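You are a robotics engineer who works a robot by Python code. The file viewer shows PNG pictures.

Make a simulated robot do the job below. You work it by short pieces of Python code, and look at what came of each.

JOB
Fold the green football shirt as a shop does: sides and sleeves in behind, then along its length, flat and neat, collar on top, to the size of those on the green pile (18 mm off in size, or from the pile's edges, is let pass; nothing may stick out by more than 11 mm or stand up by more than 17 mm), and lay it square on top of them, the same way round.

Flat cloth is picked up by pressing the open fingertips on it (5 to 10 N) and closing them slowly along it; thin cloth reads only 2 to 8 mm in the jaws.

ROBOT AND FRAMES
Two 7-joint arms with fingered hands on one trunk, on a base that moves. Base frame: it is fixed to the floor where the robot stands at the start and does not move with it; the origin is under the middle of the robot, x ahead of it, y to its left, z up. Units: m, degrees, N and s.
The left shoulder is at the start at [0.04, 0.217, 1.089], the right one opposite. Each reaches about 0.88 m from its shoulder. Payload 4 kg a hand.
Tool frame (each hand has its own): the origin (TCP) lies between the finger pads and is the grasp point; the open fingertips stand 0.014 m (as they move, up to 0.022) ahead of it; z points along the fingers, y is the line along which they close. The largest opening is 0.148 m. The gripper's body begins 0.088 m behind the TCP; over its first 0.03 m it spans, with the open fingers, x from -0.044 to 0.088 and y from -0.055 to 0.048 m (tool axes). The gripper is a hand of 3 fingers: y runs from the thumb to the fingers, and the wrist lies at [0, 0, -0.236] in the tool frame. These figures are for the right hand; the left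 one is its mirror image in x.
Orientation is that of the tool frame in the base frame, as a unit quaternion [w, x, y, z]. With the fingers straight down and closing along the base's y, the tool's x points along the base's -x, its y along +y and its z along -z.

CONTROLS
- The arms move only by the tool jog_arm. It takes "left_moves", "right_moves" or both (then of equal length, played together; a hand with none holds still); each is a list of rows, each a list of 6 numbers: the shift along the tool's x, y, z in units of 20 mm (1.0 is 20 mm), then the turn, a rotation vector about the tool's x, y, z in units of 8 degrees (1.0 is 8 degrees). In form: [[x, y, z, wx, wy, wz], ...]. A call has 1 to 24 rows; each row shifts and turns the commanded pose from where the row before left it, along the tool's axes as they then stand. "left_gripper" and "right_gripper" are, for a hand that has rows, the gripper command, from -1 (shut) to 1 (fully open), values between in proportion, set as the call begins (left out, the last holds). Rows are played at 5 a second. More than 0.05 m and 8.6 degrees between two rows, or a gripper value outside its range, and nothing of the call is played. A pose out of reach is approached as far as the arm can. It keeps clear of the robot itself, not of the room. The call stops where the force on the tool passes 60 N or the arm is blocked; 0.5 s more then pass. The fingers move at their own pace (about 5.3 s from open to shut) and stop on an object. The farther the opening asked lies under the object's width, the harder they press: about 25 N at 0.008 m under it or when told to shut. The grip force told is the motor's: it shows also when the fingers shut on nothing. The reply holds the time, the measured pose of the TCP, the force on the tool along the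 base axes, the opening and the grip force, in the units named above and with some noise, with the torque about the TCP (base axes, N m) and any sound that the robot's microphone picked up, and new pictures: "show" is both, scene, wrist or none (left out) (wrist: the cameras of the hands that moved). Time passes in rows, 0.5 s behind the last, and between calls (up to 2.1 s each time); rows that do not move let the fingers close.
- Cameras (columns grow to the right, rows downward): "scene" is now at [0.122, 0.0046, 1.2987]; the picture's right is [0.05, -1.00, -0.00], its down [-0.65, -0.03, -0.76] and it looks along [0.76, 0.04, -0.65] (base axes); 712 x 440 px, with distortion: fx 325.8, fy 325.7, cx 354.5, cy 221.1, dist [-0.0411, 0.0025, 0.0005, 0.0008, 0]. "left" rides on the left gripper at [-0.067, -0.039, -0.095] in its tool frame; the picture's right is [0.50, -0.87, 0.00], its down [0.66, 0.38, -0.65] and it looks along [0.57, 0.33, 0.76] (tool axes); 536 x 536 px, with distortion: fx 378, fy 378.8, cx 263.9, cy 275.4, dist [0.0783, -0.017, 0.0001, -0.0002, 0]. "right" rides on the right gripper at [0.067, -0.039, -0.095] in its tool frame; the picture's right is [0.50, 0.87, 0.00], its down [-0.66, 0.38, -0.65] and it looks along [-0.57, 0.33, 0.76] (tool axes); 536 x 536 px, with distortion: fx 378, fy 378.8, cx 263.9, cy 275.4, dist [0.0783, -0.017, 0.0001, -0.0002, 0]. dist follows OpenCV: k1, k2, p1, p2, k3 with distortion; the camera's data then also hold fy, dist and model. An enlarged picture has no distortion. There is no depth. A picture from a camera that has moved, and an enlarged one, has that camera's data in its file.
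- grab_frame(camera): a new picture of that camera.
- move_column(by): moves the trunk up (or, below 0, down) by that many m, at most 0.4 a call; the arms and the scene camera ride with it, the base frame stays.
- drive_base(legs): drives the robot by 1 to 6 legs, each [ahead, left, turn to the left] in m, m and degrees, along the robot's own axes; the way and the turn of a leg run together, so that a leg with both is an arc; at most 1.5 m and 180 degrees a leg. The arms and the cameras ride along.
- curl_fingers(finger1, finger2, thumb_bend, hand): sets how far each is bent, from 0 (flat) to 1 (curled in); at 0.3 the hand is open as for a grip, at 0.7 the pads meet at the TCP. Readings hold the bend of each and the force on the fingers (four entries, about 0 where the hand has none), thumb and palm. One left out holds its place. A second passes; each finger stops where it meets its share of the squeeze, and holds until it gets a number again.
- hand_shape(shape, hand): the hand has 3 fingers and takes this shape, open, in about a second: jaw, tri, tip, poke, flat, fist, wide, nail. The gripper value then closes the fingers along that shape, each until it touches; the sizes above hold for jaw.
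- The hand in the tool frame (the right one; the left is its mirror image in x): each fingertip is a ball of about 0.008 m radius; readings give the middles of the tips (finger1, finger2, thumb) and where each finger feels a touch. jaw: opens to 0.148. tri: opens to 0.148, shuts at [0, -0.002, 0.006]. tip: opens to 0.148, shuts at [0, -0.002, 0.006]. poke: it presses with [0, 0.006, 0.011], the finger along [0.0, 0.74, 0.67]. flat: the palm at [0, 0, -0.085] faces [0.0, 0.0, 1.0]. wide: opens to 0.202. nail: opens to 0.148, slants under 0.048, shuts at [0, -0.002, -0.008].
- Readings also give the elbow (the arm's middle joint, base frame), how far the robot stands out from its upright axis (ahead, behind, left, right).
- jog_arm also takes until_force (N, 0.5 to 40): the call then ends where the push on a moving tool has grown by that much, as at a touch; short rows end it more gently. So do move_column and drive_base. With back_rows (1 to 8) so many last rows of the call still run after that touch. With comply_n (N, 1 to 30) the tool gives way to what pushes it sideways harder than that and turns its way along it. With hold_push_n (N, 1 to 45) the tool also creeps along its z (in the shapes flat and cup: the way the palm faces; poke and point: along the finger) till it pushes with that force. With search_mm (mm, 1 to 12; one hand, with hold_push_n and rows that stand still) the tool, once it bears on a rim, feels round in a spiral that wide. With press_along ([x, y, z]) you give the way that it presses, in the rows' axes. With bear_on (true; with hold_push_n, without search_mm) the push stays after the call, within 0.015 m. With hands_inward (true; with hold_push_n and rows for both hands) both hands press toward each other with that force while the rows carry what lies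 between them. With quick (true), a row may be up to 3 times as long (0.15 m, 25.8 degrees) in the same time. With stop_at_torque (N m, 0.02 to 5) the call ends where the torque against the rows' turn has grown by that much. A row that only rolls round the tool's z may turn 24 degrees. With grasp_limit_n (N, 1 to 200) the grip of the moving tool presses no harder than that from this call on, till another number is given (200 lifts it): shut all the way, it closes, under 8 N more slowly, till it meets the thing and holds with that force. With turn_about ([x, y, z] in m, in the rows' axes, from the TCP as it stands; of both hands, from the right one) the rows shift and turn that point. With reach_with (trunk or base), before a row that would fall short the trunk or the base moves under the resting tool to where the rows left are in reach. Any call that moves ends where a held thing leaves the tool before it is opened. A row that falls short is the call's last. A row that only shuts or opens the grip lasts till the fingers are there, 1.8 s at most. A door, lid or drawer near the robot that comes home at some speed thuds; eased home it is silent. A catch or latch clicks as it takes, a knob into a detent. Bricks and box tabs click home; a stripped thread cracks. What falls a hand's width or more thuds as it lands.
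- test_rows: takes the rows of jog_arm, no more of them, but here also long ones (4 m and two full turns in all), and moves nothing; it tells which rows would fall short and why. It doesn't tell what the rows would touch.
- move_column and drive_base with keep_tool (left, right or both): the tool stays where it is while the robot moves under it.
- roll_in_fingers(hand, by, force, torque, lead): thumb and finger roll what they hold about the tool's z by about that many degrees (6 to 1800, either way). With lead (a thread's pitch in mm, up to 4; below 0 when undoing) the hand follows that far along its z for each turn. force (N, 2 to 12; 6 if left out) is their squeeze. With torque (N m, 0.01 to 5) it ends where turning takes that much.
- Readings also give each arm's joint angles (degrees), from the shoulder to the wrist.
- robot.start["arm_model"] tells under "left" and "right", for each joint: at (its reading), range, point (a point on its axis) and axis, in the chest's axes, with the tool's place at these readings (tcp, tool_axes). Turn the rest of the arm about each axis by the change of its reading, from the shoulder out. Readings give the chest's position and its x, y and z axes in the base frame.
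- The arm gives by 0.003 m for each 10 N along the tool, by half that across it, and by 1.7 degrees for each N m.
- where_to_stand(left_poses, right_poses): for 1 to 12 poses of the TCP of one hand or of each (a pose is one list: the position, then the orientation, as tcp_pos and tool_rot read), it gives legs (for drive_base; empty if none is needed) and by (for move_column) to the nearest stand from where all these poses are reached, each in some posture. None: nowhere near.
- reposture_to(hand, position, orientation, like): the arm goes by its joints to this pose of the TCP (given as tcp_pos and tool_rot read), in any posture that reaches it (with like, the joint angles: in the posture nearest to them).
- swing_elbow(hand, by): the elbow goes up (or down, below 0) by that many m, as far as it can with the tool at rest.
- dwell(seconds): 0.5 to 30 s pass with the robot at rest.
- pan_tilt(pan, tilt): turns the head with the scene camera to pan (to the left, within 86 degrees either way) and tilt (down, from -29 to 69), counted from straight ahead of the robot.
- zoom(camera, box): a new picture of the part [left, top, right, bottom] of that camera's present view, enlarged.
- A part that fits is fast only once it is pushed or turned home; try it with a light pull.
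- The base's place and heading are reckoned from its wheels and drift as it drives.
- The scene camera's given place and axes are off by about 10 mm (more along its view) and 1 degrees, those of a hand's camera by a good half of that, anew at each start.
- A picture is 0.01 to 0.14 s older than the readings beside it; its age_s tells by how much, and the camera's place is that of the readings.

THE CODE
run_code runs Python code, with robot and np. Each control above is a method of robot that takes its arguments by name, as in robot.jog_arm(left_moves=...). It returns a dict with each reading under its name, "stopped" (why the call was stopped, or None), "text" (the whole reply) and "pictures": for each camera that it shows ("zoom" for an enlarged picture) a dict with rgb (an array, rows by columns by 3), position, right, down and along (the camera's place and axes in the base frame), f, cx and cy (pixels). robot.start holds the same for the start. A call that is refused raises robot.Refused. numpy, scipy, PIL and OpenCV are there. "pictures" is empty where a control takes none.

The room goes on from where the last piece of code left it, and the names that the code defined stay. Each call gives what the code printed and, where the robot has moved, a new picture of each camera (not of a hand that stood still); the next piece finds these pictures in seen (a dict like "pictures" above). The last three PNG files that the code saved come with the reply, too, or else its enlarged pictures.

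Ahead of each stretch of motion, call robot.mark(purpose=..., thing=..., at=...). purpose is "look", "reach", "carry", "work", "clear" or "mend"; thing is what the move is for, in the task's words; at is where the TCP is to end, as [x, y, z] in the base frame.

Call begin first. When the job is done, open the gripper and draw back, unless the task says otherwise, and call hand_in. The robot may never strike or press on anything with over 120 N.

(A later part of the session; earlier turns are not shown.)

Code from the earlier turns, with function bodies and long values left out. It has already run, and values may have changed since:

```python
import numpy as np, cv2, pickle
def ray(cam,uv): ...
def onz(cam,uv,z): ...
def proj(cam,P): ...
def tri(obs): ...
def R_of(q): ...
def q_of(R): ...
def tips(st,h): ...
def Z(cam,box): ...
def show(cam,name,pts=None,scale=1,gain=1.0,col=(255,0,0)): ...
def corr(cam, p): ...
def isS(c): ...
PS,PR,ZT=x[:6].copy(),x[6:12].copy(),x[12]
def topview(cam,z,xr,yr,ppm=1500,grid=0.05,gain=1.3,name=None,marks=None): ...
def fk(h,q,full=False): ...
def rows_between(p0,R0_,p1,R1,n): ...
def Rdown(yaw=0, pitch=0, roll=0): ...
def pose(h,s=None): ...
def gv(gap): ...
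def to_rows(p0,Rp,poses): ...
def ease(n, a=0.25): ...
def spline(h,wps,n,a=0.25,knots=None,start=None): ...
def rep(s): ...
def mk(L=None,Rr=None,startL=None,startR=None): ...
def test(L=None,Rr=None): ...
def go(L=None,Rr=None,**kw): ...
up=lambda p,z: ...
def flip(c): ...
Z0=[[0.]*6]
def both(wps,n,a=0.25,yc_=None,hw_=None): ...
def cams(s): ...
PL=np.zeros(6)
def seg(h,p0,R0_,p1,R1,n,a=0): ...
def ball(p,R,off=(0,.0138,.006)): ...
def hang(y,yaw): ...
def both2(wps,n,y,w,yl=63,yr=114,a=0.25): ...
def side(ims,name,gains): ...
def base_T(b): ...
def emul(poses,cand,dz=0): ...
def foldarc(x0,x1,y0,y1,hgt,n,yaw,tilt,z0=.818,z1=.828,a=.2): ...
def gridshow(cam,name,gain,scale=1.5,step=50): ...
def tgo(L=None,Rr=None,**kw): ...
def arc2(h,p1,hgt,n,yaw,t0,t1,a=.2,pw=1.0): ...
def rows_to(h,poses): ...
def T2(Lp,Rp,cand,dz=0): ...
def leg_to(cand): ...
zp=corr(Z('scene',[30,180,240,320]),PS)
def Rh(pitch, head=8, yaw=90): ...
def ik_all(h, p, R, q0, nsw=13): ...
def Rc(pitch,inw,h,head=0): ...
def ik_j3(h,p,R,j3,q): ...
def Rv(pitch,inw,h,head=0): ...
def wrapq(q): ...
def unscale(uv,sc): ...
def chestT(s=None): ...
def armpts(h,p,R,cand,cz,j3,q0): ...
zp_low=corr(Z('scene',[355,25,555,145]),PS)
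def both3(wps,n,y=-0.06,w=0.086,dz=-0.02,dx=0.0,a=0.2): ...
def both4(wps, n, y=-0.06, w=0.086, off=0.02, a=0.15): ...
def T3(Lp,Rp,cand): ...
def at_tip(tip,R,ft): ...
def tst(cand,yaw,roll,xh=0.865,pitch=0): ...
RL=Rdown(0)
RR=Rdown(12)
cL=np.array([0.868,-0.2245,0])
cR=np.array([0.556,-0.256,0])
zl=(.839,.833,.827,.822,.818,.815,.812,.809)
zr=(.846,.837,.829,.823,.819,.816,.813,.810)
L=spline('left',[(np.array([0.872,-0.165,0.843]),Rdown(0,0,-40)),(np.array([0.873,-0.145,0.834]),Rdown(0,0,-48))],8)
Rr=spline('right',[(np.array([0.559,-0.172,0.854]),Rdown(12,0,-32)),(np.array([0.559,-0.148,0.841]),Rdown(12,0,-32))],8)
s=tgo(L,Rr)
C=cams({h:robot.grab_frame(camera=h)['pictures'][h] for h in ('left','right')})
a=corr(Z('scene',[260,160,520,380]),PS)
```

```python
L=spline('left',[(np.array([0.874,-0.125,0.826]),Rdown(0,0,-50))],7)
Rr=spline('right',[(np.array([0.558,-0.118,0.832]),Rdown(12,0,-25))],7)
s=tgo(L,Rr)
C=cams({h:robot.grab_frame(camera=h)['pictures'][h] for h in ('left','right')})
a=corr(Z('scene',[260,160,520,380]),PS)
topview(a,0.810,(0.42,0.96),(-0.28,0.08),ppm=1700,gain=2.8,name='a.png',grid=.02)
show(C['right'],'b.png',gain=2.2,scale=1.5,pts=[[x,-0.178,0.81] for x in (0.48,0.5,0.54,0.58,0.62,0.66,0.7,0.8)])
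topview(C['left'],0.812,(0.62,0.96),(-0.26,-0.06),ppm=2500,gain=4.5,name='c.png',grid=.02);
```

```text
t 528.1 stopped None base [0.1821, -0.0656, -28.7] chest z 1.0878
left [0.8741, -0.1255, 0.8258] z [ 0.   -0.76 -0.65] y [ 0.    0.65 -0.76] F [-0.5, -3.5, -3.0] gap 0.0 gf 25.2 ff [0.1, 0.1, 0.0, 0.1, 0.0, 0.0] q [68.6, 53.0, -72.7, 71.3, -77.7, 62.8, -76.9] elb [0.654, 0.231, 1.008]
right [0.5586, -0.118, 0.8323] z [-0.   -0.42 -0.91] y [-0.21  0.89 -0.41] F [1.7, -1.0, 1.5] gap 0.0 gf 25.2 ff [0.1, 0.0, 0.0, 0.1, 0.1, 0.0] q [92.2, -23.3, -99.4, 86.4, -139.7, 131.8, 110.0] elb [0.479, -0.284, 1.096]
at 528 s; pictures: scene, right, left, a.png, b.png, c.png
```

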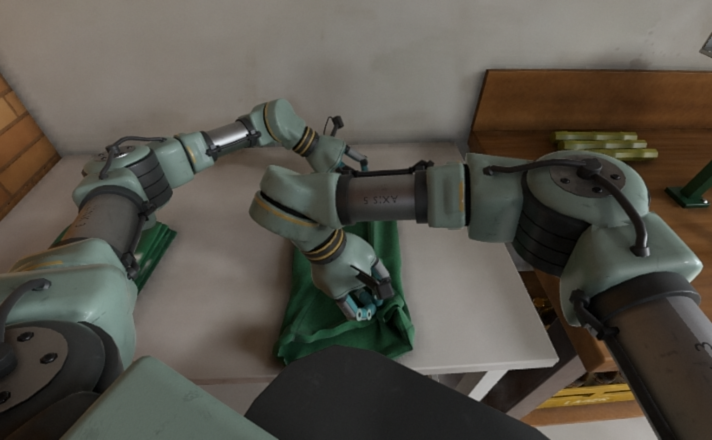

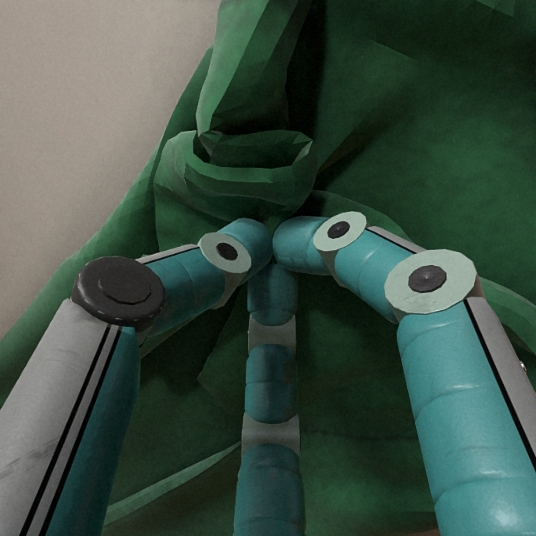

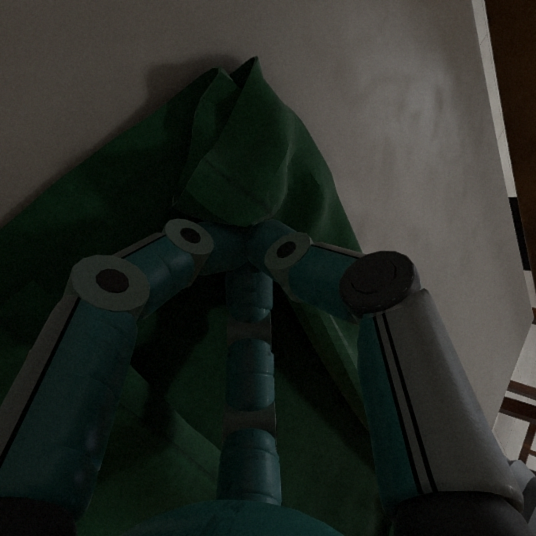

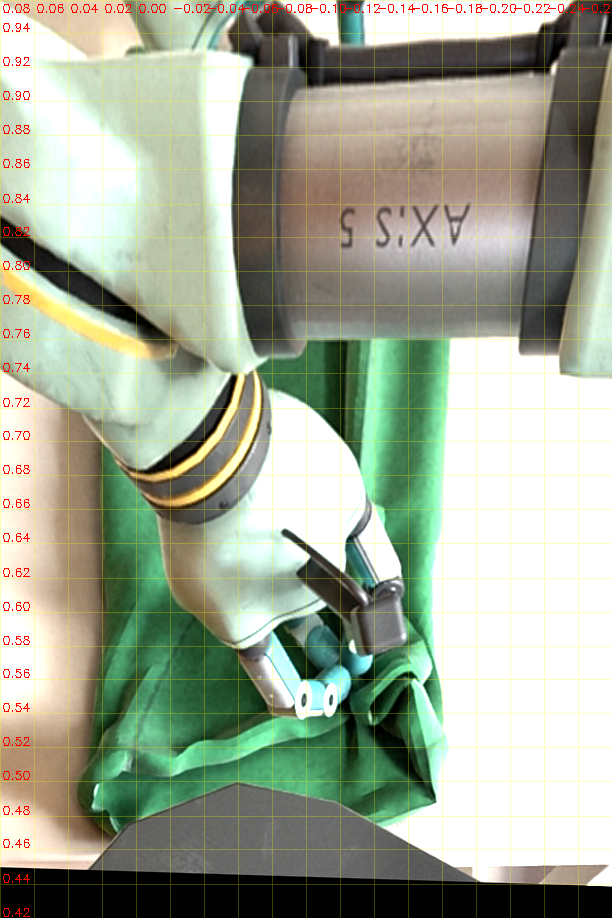

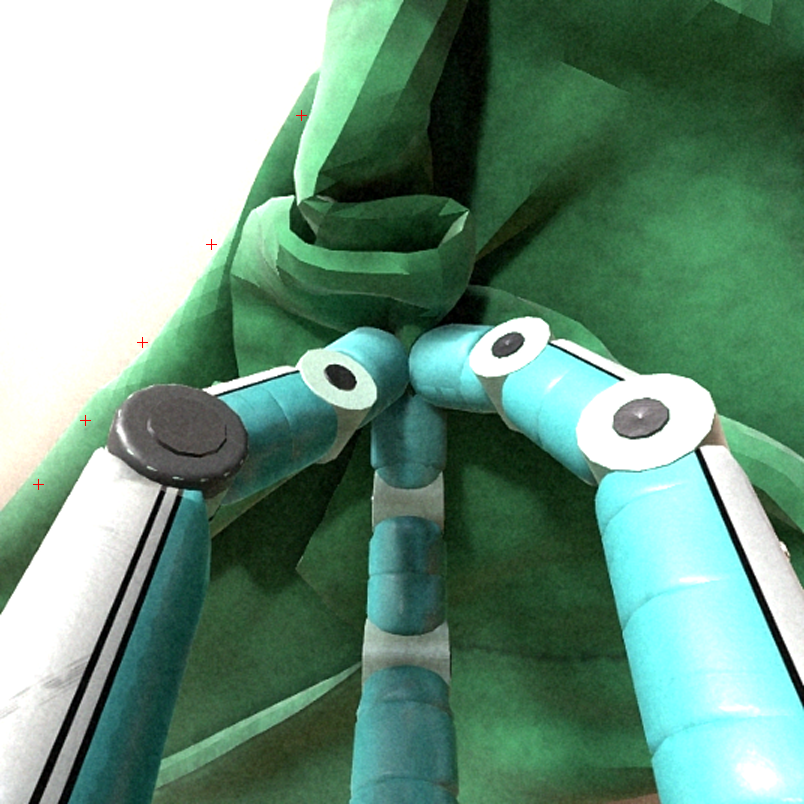

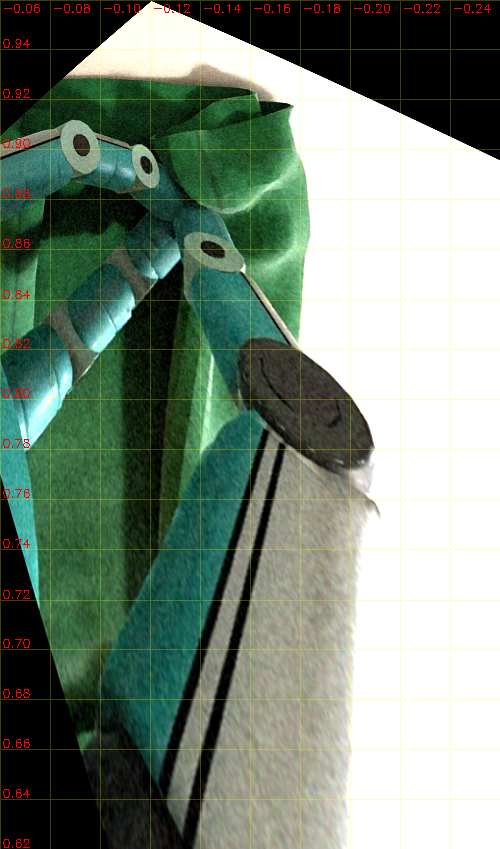

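```python
robot.mark(purpose='clear',thing='right side fold of the green football shirt',at=[.57,-0.22,.885])
s=rep(robot.jog_arm(left_moves=Z0*3,right_moves=Z0*3,left_gripper=gv(.022),right_gripper=gv(.024)))
L=spline('left',[(np.array([0.873,-0.107,0.845]),Rdown(0,0,-47)),(np.array([0.862,-0.125,0.885]),Rdown(0,0,-30)),(np.array([0.845,-0.17,0.89]),Rdown(0,0,-18))],12)
Rr=spline('right',[(np.array([0.558,-0.112,0.858]),Rdown(12,0,-21)),(np.array([0.562,-0.16,0.892]),Rdown(25,0,-8)),(np.array([0.57,-0.235,0.892]),Rdown(45,0,0))],12)
s=tgo(L,Rr)
C=cams({h:robot.grab_frame(camera=h)['pictures'][h] for h in ('left','right')})
a=corr(Z('scene',[250,160,490,380]),PS);show(a,'a.png',gain=2.8,scale=1.7)
show(C['right'],'b.png',gain=2.2,scale=1.6)
show(C['left'],'c.png',gain=4.5,scale=1.6)
```

```text
t 529.6 stopped None base [0.1821, -0.0656, -28.7] chest z 1.0878
left [0.8738, -0.1253, 0.8254] z [ 0.   -0.76 -0.65] y [ 0.    0.65 -0.76] F [0.1, -3.5, -2.8] gap 0.0219 gf 0.0 ff [0.0, 0.1, 0.0, 0.0, 0.0, 0.1] q [68.5, 53.0, -72.7, 71.4, -77.7, 62.7, -76.9] elb [0.654, 0.232, 1.008]
right [0.5585, -0.1179, 0.8322] z [-0.   -0.42 -0.91] y [-0.21  0.89 -0.41] F [1.3, -0.7, 1.3] gap 0.0248 gf 0.1 ff [0.0, 0.0, 0.1, 0.0, 0.0, 0.0] q [92.2, -23.3, -99.4, 86.4, -139.7, 131.8, 110.0] elb [0.479, -0.284, 1.096]
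t 532.7 stopped None base [0.1821, -0.0656, -28.7] chest z 1.0886
left [0.8448, -0.1704, 0.8908] z [-0.   -0.31 -0.95] y [ 0.    0.95 -0.31] F [0.1, -1.6, -0.8] gap 0.0216 gf 0.1 ff [0.0, 0.1, 0.0, 0.0, 0.0, 0.0] q [94.4, 39.0, -92.6, 72.9, -104.7, 89.4, -54.8] elb [0.685, 0.137, 1.111]
right [0.5695, -0.2349, 0.8926] z [ 0.  0. -1.] y [-0.71  0.71  0.  ] F [0.4, 0.7, 0.1] gap 0.0248 gf 0.0 ff [0.1, 0.0, 0.0, 0.0, 0.0, 0.0] q [91.7, 8.0, -84.3, 102.3, -126.8, 117.3, 71.2] elb [0.423, -0.473, 1.103]
at 533 s; pictures: scene, right, left, a.png, b.png, c.png
```

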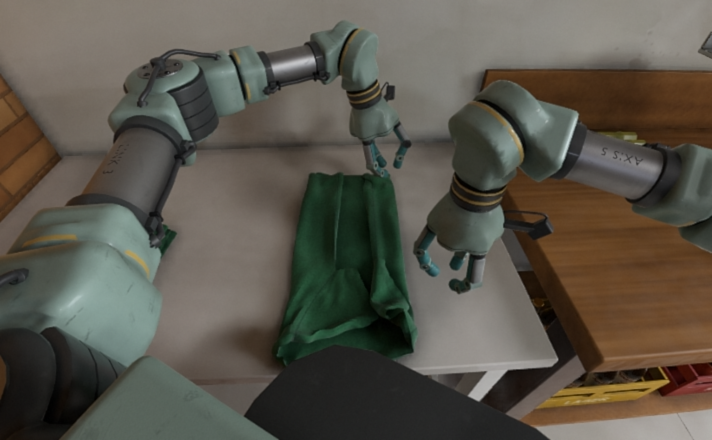

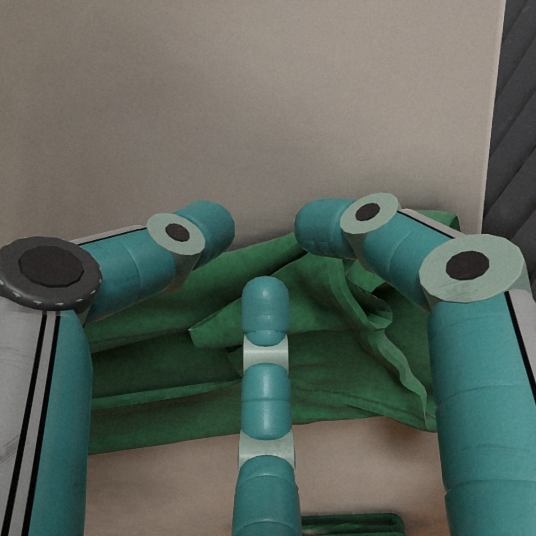

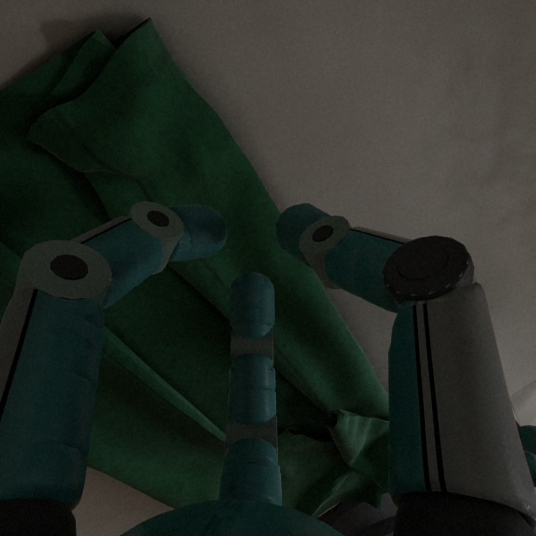

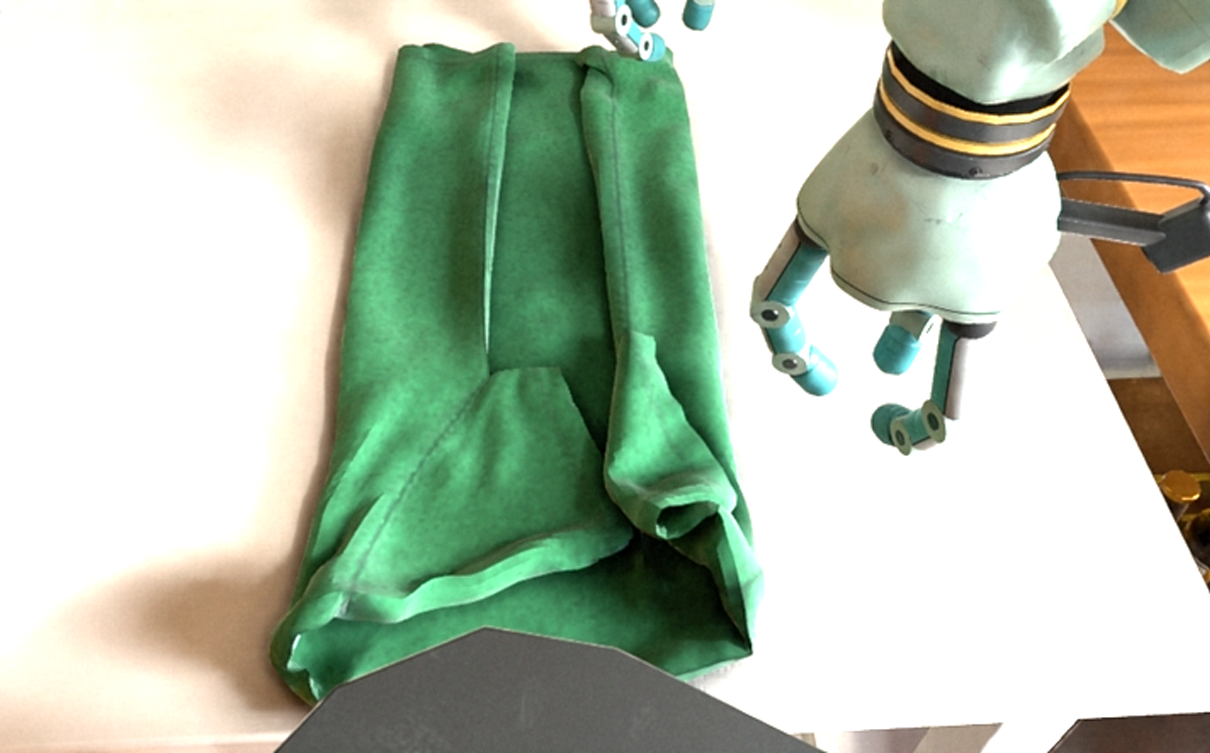

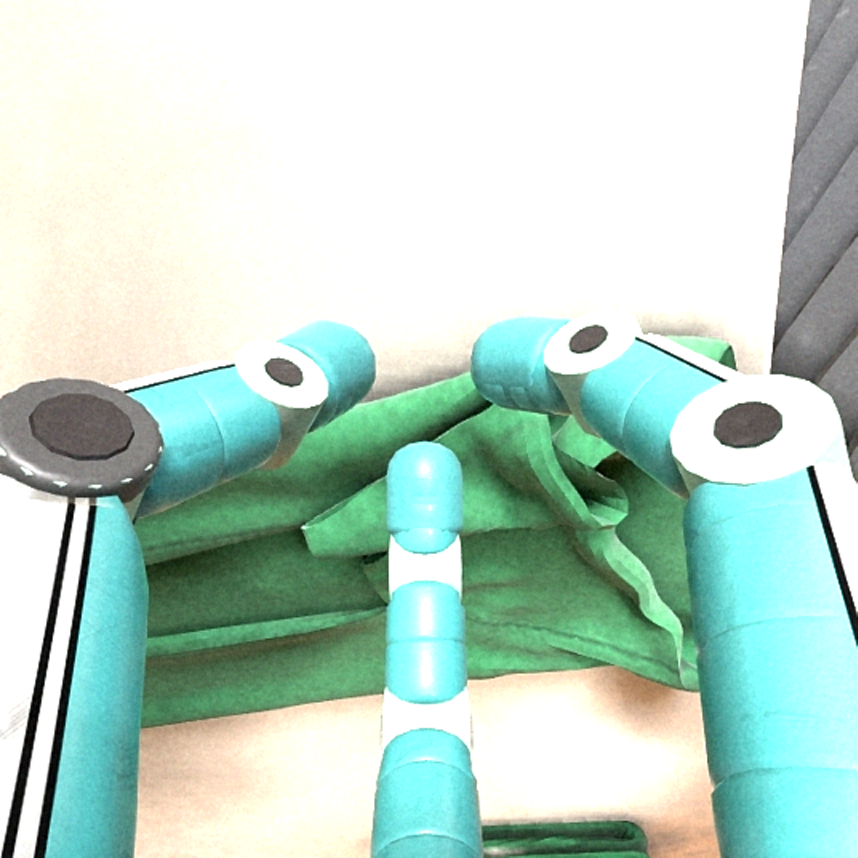

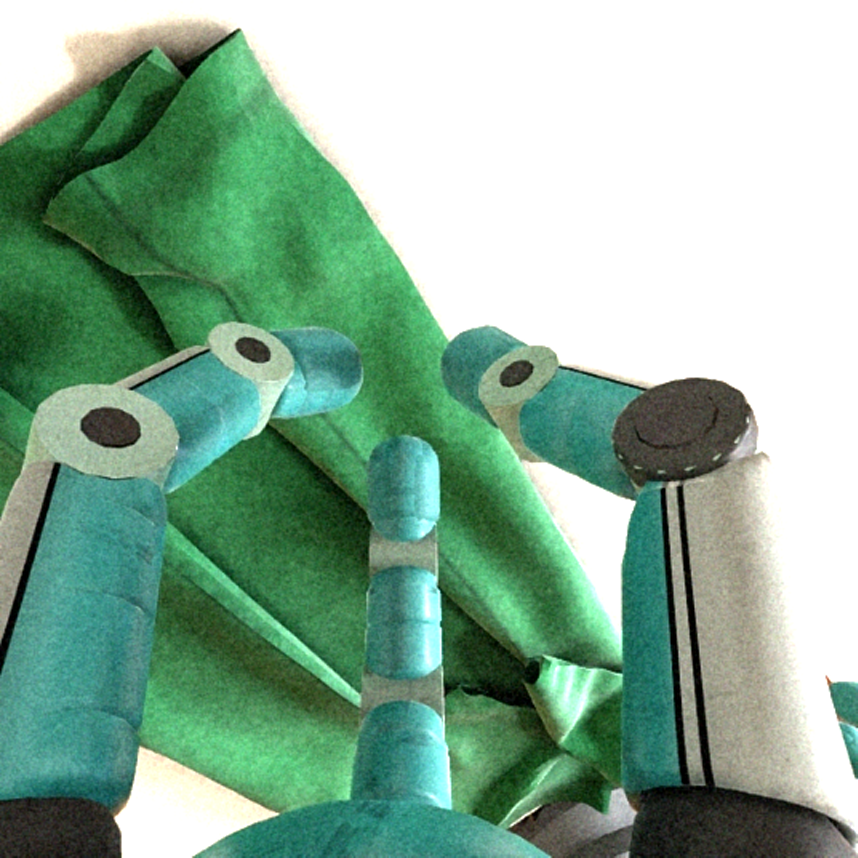

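```python
zs=corr(Z('scene',[345,245,435,365]),PS);show(zs,'a.png',gain=2.8,scale=1.8)
zr=corr(Z('right',[170,190,470,440]),PR);show(zr,'b.png',gain=2.3,scale=1.8)
topview(a,0.812,(0.44,0.96),(-0.24,0.08),ppm=1900,gain=2.8,name='c.png',grid=.02);
```

```text
at 533 s; pictures: a.png, b.png, c.png
```

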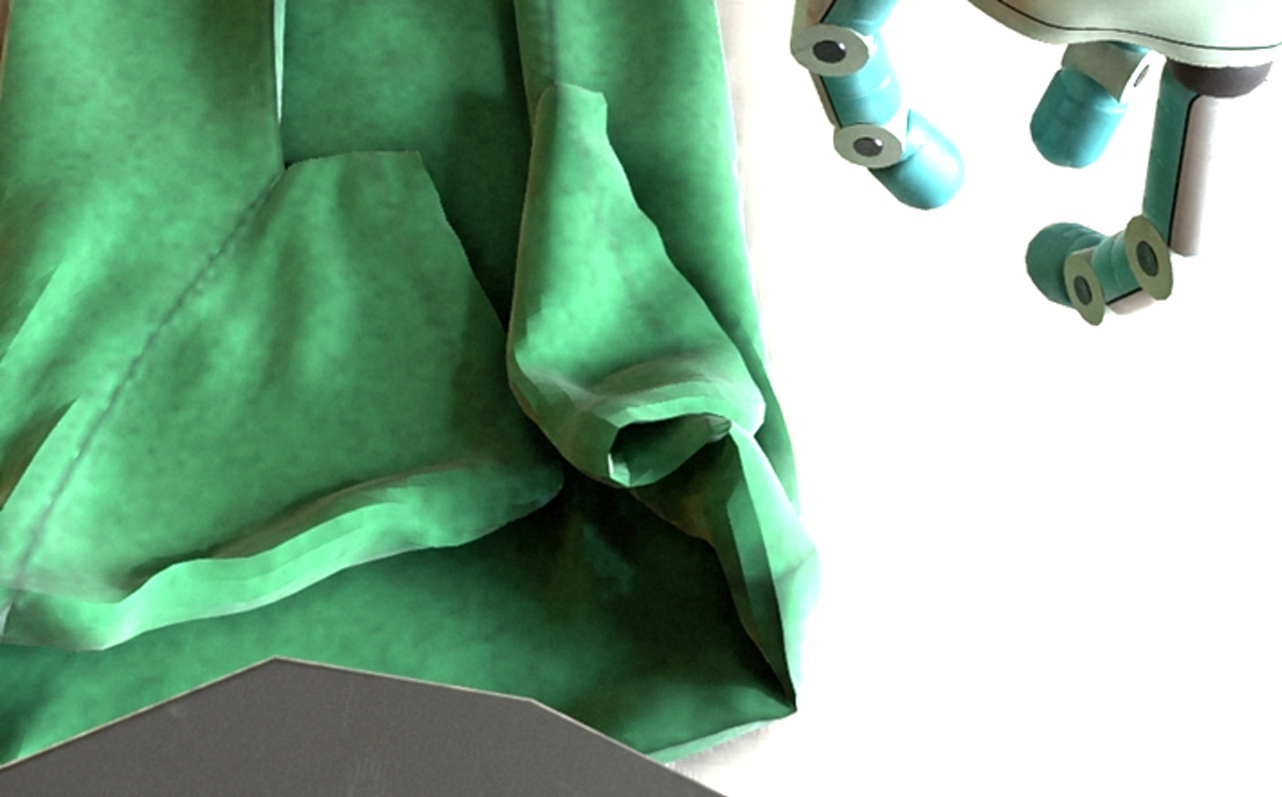

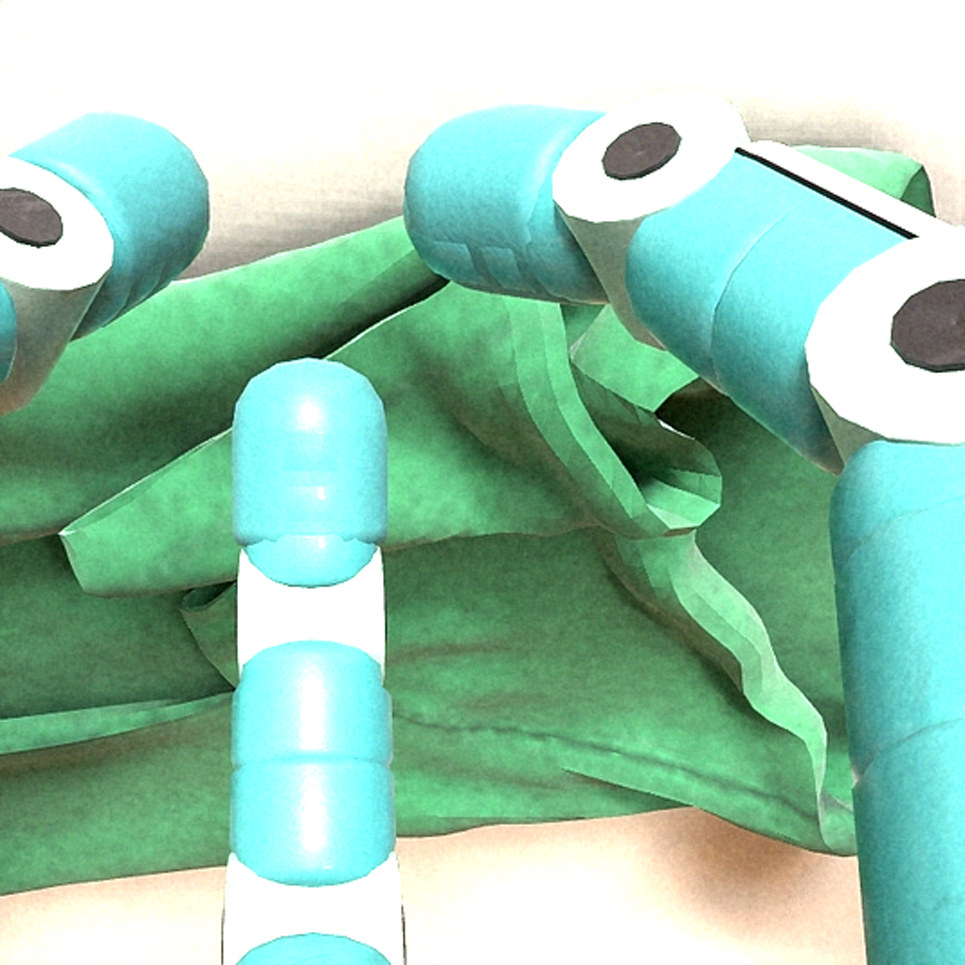

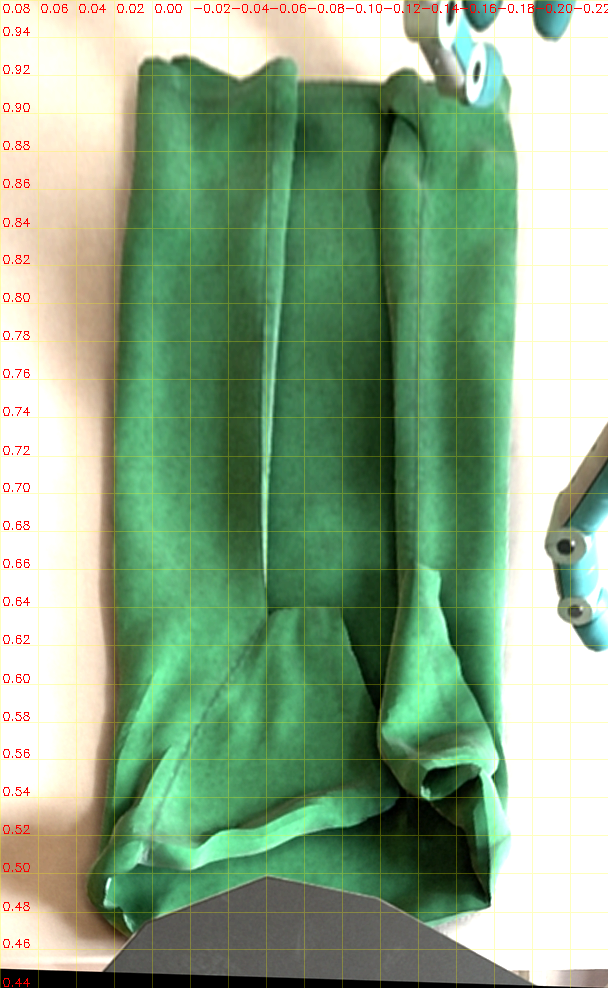

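```python
print('underarm corner',tri([(zs,unscale((604,94),1.8)),(zr,unscale((62,535),1.8))]))
print('curl',tri([(zs,unscale((612,455),1.8)),(zr,unscale((640,487),1.8))]))
print('junction',tri([(zs,unscale((729,428),1.8)),(zr,unscale((572,350),1.8))]))
print('shoulder corner',tri([(zs,unscale((796,710),1.8)),(zr,unscale((930,205),1.8))]))
print('cuff edge pts at z=.825',onz(zs,[unscale(p,1.8) for p in ((604,94),(640,210),(700,300),(740,350),(764,410))],.825).round(3))
print('hinge at z=.822',onz(zs,[unscale(p,1.8) for p in ((540,95),(522,230),(508,360),(560,450))],.822).round(3))
```

```text
underarm corner (array([ 0.6428, -0.1491,  0.8318]), [array([0.2, 1. ]), array([-1.1,  1. ])])
curl (array([ 0.5341, -0.1398,  0.8377]), [array([-0.8, -1.8]), array([ 1.9, -1.8])])
junction (array([ 0.5421, -0.1694,  0.8321]), [array([0.4, 0.6]), array([-0.6,  0.7])])
shoulder corner (array([ 0.4803, -0.1759,  0.8213]), [array([-2.2, -2.6]), array([ 3.4, -3.4])])
cuff edge pts at z=.825 [[ 0.649 -0.15   0.825]
 [ 0.61  -0.156  0.825]
 [ 0.582 -0.168  0.825]
 [ 0.568 -0.176  0.825]
 [ 0.551 -0.18   0.825]]
hinge at z=.822 [[ 0.651 -0.133  0.822]
 [ 0.607 -0.125  0.822]
 [ 0.568 -0.119  0.822]
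 [ 0.543 -0.13   0.822]]
at 533 s; pictures: none, as the robot has not moved
```

```python
robot.mark(purpose='work',thing='stroke the right sleeve flat',at=[.565,-0.06,.83])
Rr=spline('right',[(np.array([0.585,-0.235,0.862]),Rdown(70,0,-6)),(np.array([0.587,-0.222,0.842]),Rdown(80,0,-12))],9)
s=tgo(None,Rr,right_gripper=gv(.042))
ftR=np.array(s['right_fingertips']);print(tips(s,'right').round(3))
i=int(np.argmax(tips(s,'right')[:,1]))
W=[at_tip([0.577,-0.175,0.828],Rdown(80,0,-14),ftR[i]),at_tip([0.574,-0.14,0.824],Rdown(80,0,-14),ftR[i]),at_tip([0.568,-0.10,0.8225],Rdown(80,0,-10),ftR[i])]
s=tgo(None,spline('right',W,12,a=.15))
zs=corr(Z('scene',[300,245,435,370]),PS);show(zs,'a.png',gain=2.8,scale=1.6)
cr=corr(robot.grab_frame(camera='right')['pictures']['right'],PR);show(cr,'b.png',gain=2.4,scale=1.6)
print(tips(s,'right').round(3))
```

```text
t 534.9 stopped None base [0.1821, -0.0656, -28.7] chest z 1.0886
left [0.8448, -0.1705, 0.891] z [-0.   -0.31 -0.95] y [ 0.    0.95 -0.31] F [0.0, -1.8, -0.6] gap 0.0216 gf 0.0 ff [0.0, 0.0, 0.1, 0.0, 0.0, 0.1] q [94.5, 39.0, -92.6, 72.9, -104.8, 89.4, -54.8] elb [0.685, 0.137, 1.112]
right [0.5878, -0.2228, 0.8416] z [ 0.   -0.21 -0.98] y [-0.98  0.17 -0.04] F [0.4, -0.6, 1.6] gap 0.0416 gf 0.1 ff [0.1, 0.0, 0.0, 0.0, 0.0, 0.1] q [95.3, -2.1, -98.8, 95.6, -127.2, 112.0, 42.0] elb [0.451, -0.415, 1.118]
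[[ 0.568 -0.246  0.84 ]
 [ 0.578 -0.197  0.83 ]
 [ 0.617 -0.229  0.837]]
t 537.8 stopped None base [0.1821, -0.0656, -28.7] chest z 1.0854
left [0.8454, -0.1701, 0.8907] z [-0.   -0.31 -0.95] y [ 0.    0.95 -0.31] F [-0.4, -1.8, -0.8] gap 0.0216 gf 0.1 ff [0.0, 0.0, 0.0, 0.1, 0.0, 0.0] q [94.8, 38.9, -92.7, 72.7, -104.7, 89.8, -55.1] elb [0.685, 0.136, 1.11]
right [0.5777, -0.1253, 0.8328] z [-0.   -0.17 -0.98] y [-0.99  0.17 -0.03] F [1.0, -0.7, 1.0] gap 0.0416 gf 0.1 ff [0.1, 0.0, 0.0, 0.0, 0.1, 0.1] q [92.5, -14.0, -96.0, 90.3, -127.9, 114.0, 47.6] elb [0.473, -0.343, 1.098]
[[ 0.558 -0.148  0.831]
 [ 0.568 -0.1    0.823]
 [ 0.606 -0.132  0.827]]
at 538 s; pictures: scene, right, a.png, b.png
```

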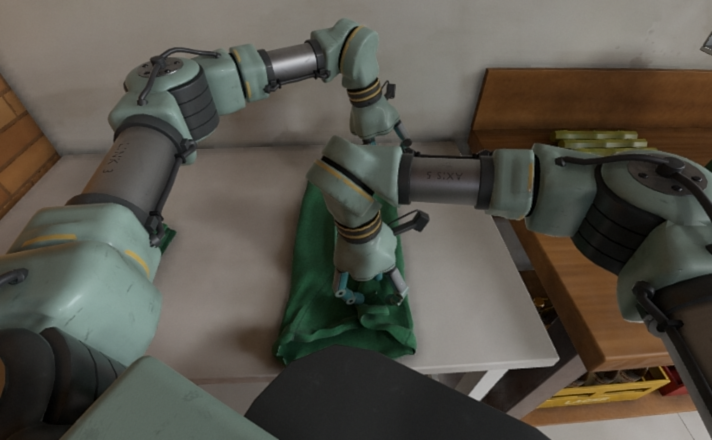

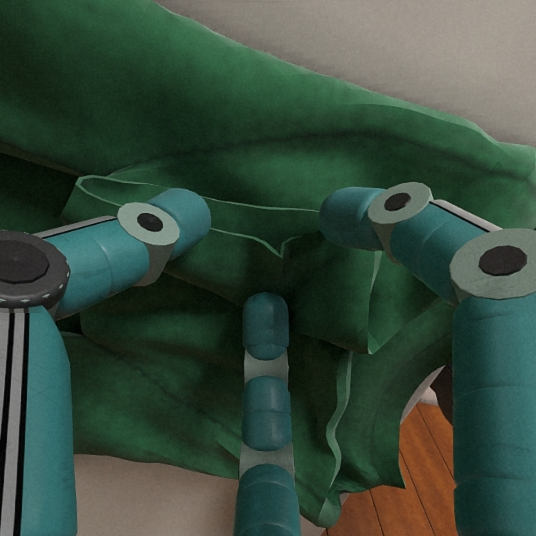

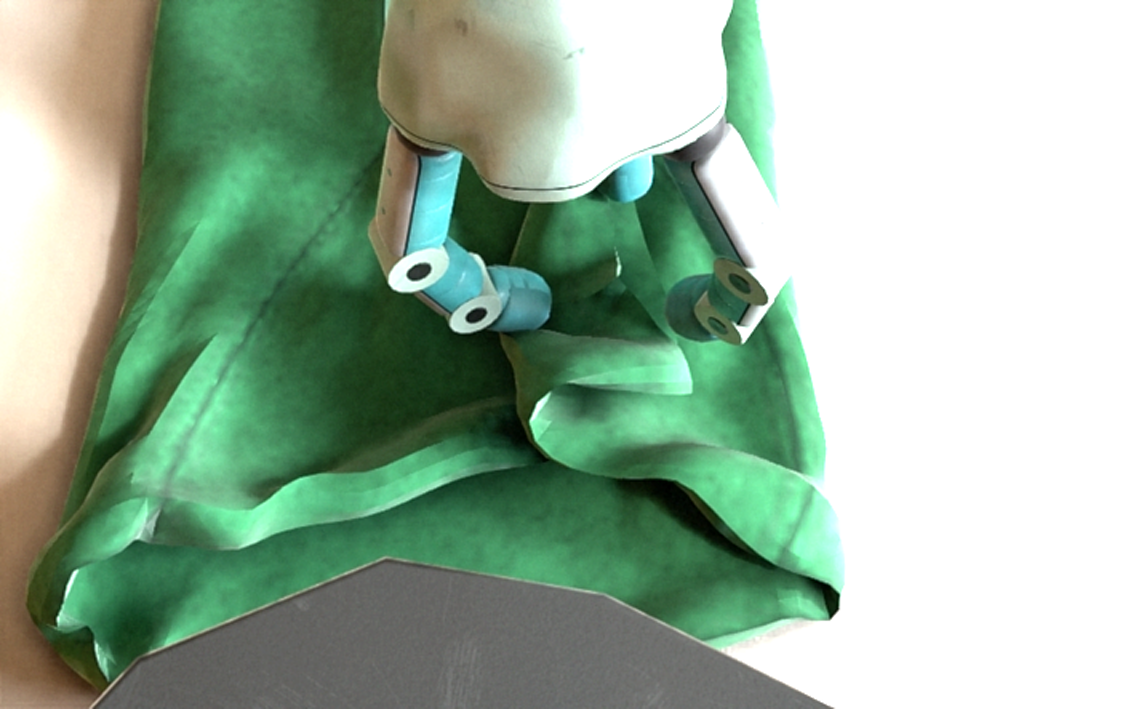

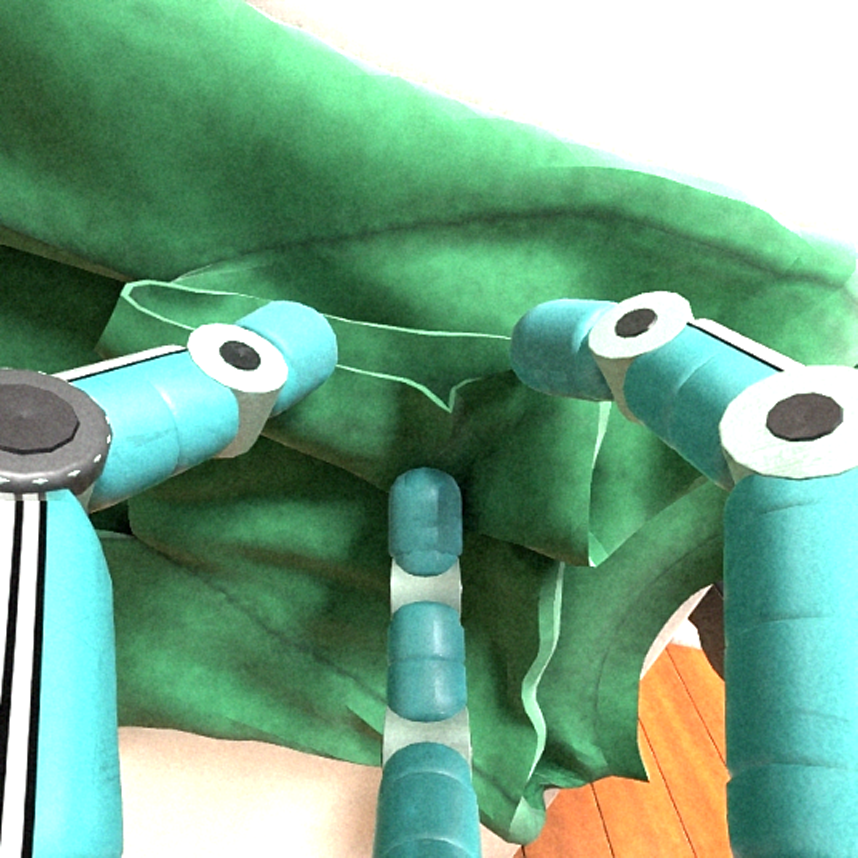

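```python
j=0
W=[at_tip([0.556,-0.156,0.8245],Rdown(80,0,2),ftR[j]),at_tip([0.555,-0.15,0.8195],Rdown(80,0,10),ftR[j]),at_tip([0.552,-0.11,0.8205],Rdown(80,0,12),ftR[j]),at_tip([0.545,-0.045,0.8225],Rdown(80,0,12),ftR[j])]
s=tgo(None,spline('right',W,17,a=.12))
zs=corr(Z('scene',[275,245,435,370]),PS);show(zs,'a.png',gain=2.8,scale=1.6)
cr=corr(robot.grab_frame(camera='right')['pictures']['right'],PR);show(cr,'b.png',gain=2.4,scale=1.5)
cl=corr(Z('left',[200,330,480,536]),PL);show(cl,'c.png',gain=5,scale=1.5)
print(tips(s,'right').round(3))
```

```text
t 541.6 stopped None base [0.1821, -0.0656, -28.7] chest z 1.0854
left [0.8454, -0.1702, 0.8909] z [-0.   -0.31 -0.95] y [ 0.    0.95 -0.31] F [-0.2, -2.0, -1.0] gap 0.0216 gf 0.2 ff [0.1, 0.0, 0.0, 0.0, 0.0, 0.0] q [94.8, 38.9, -92.7, 72.6, -104.7, 89.8, -55.1] elb [0.685, 0.136, 1.11]
right [0.5647, -0.0252, 0.833] z [ 0.    0.21 -0.98] y [-0.98  0.17  0.04] F [-0.7, -0.5, 0.2] gap 0.0416 gf 0.1 ff [0.0, 0.0, 0.0, 0.1, 0.0, 0.0] q [81.6, -14.5, -85.7, 92.7, -127.6, 102.5, 55.8] elb [0.471, -0.3381, 1.038]
[[ 0.545 -0.045  0.822]
 [ 0.555  0.002  0.833]
 [ 0.593 -0.029  0.826]]
at 542 s; pictures: scene, right, a.png, b.png, c.png
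```

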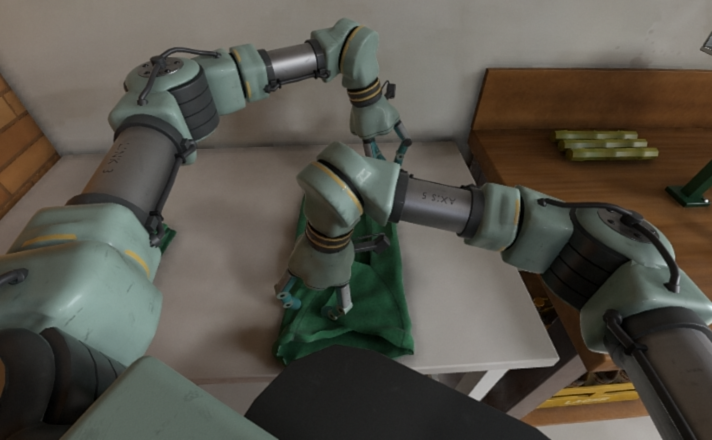

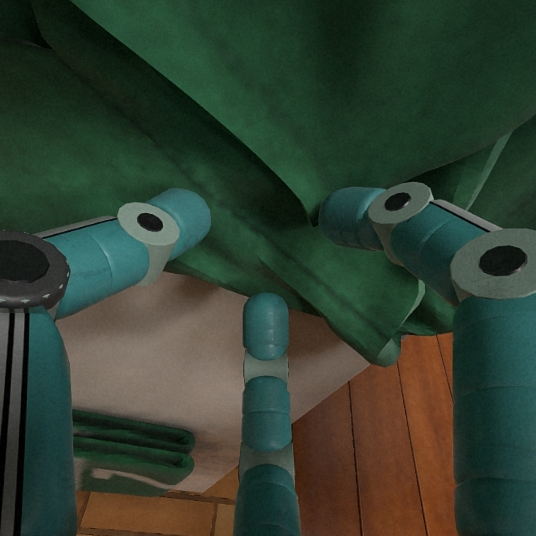

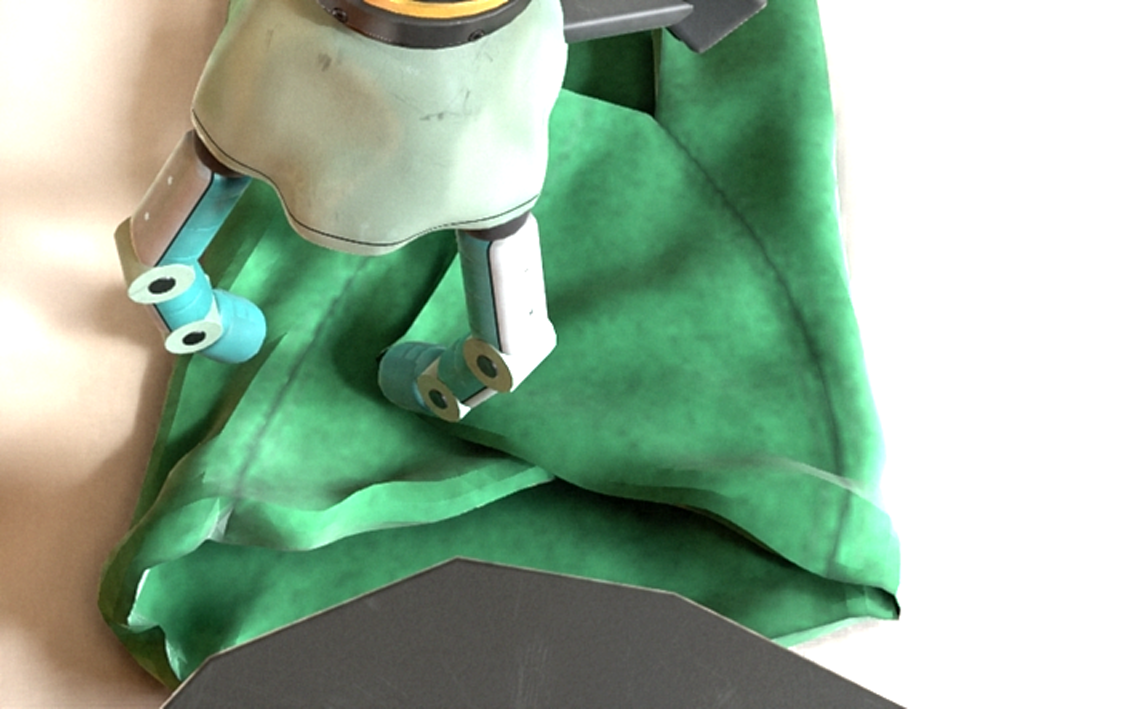

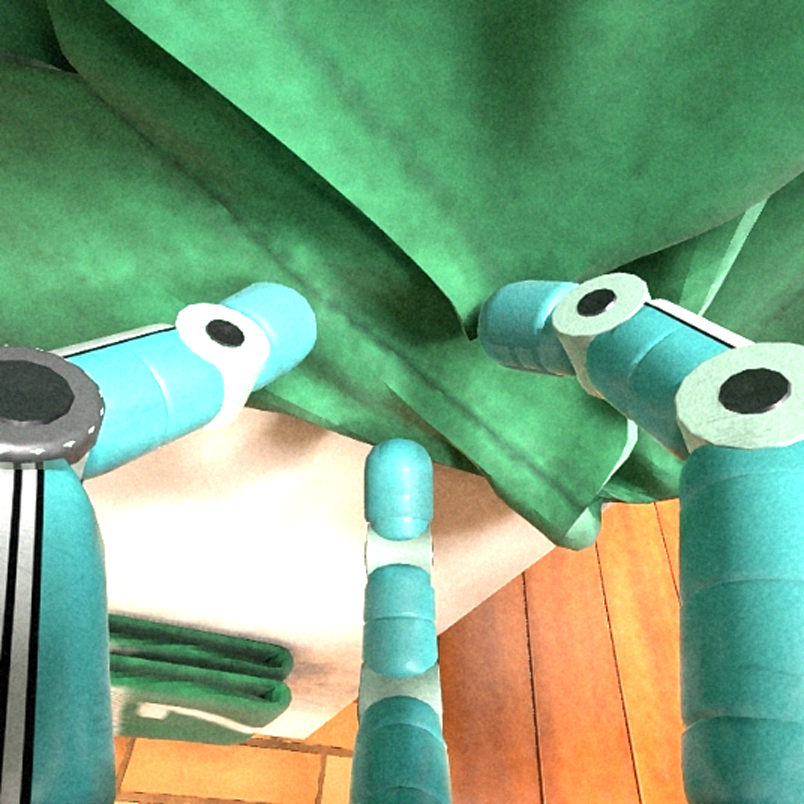

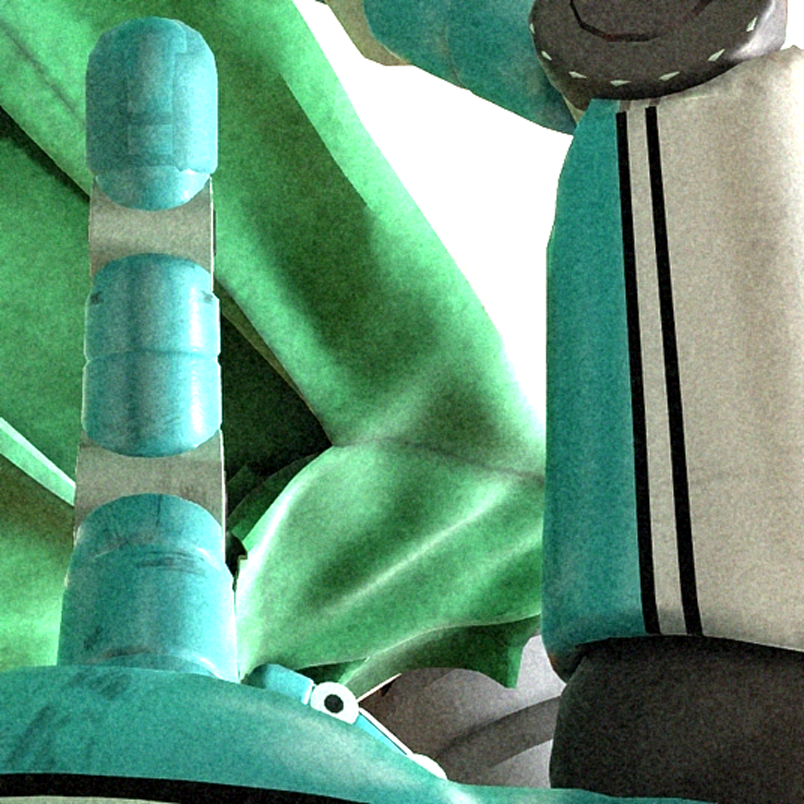

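```python
c0=corr(robot.start['pictures']['scene'],PS)
topview(c0,0.806,(0.40,1.02),(-0.40,0.56),ppm=1450,gain=2.2,name='a.png',grid=.05)
topview(corr(zp,PS) if 'zp' in globals() else c0,0.837,(0.48,0.82),(0.24,0.54),ppm=2800,gain=2.2,name='b.png',grid=.02)
show(zp_low,'c.png',gain=2.5,scale=1.6)
print(zp['position'],zp_low['position'])
```

```text
[ 0.3009 -0.0904  1.2935] [0.1095 0.1428 1.0426]
at 542 s; pictures: a.png, b.png, c.png
```

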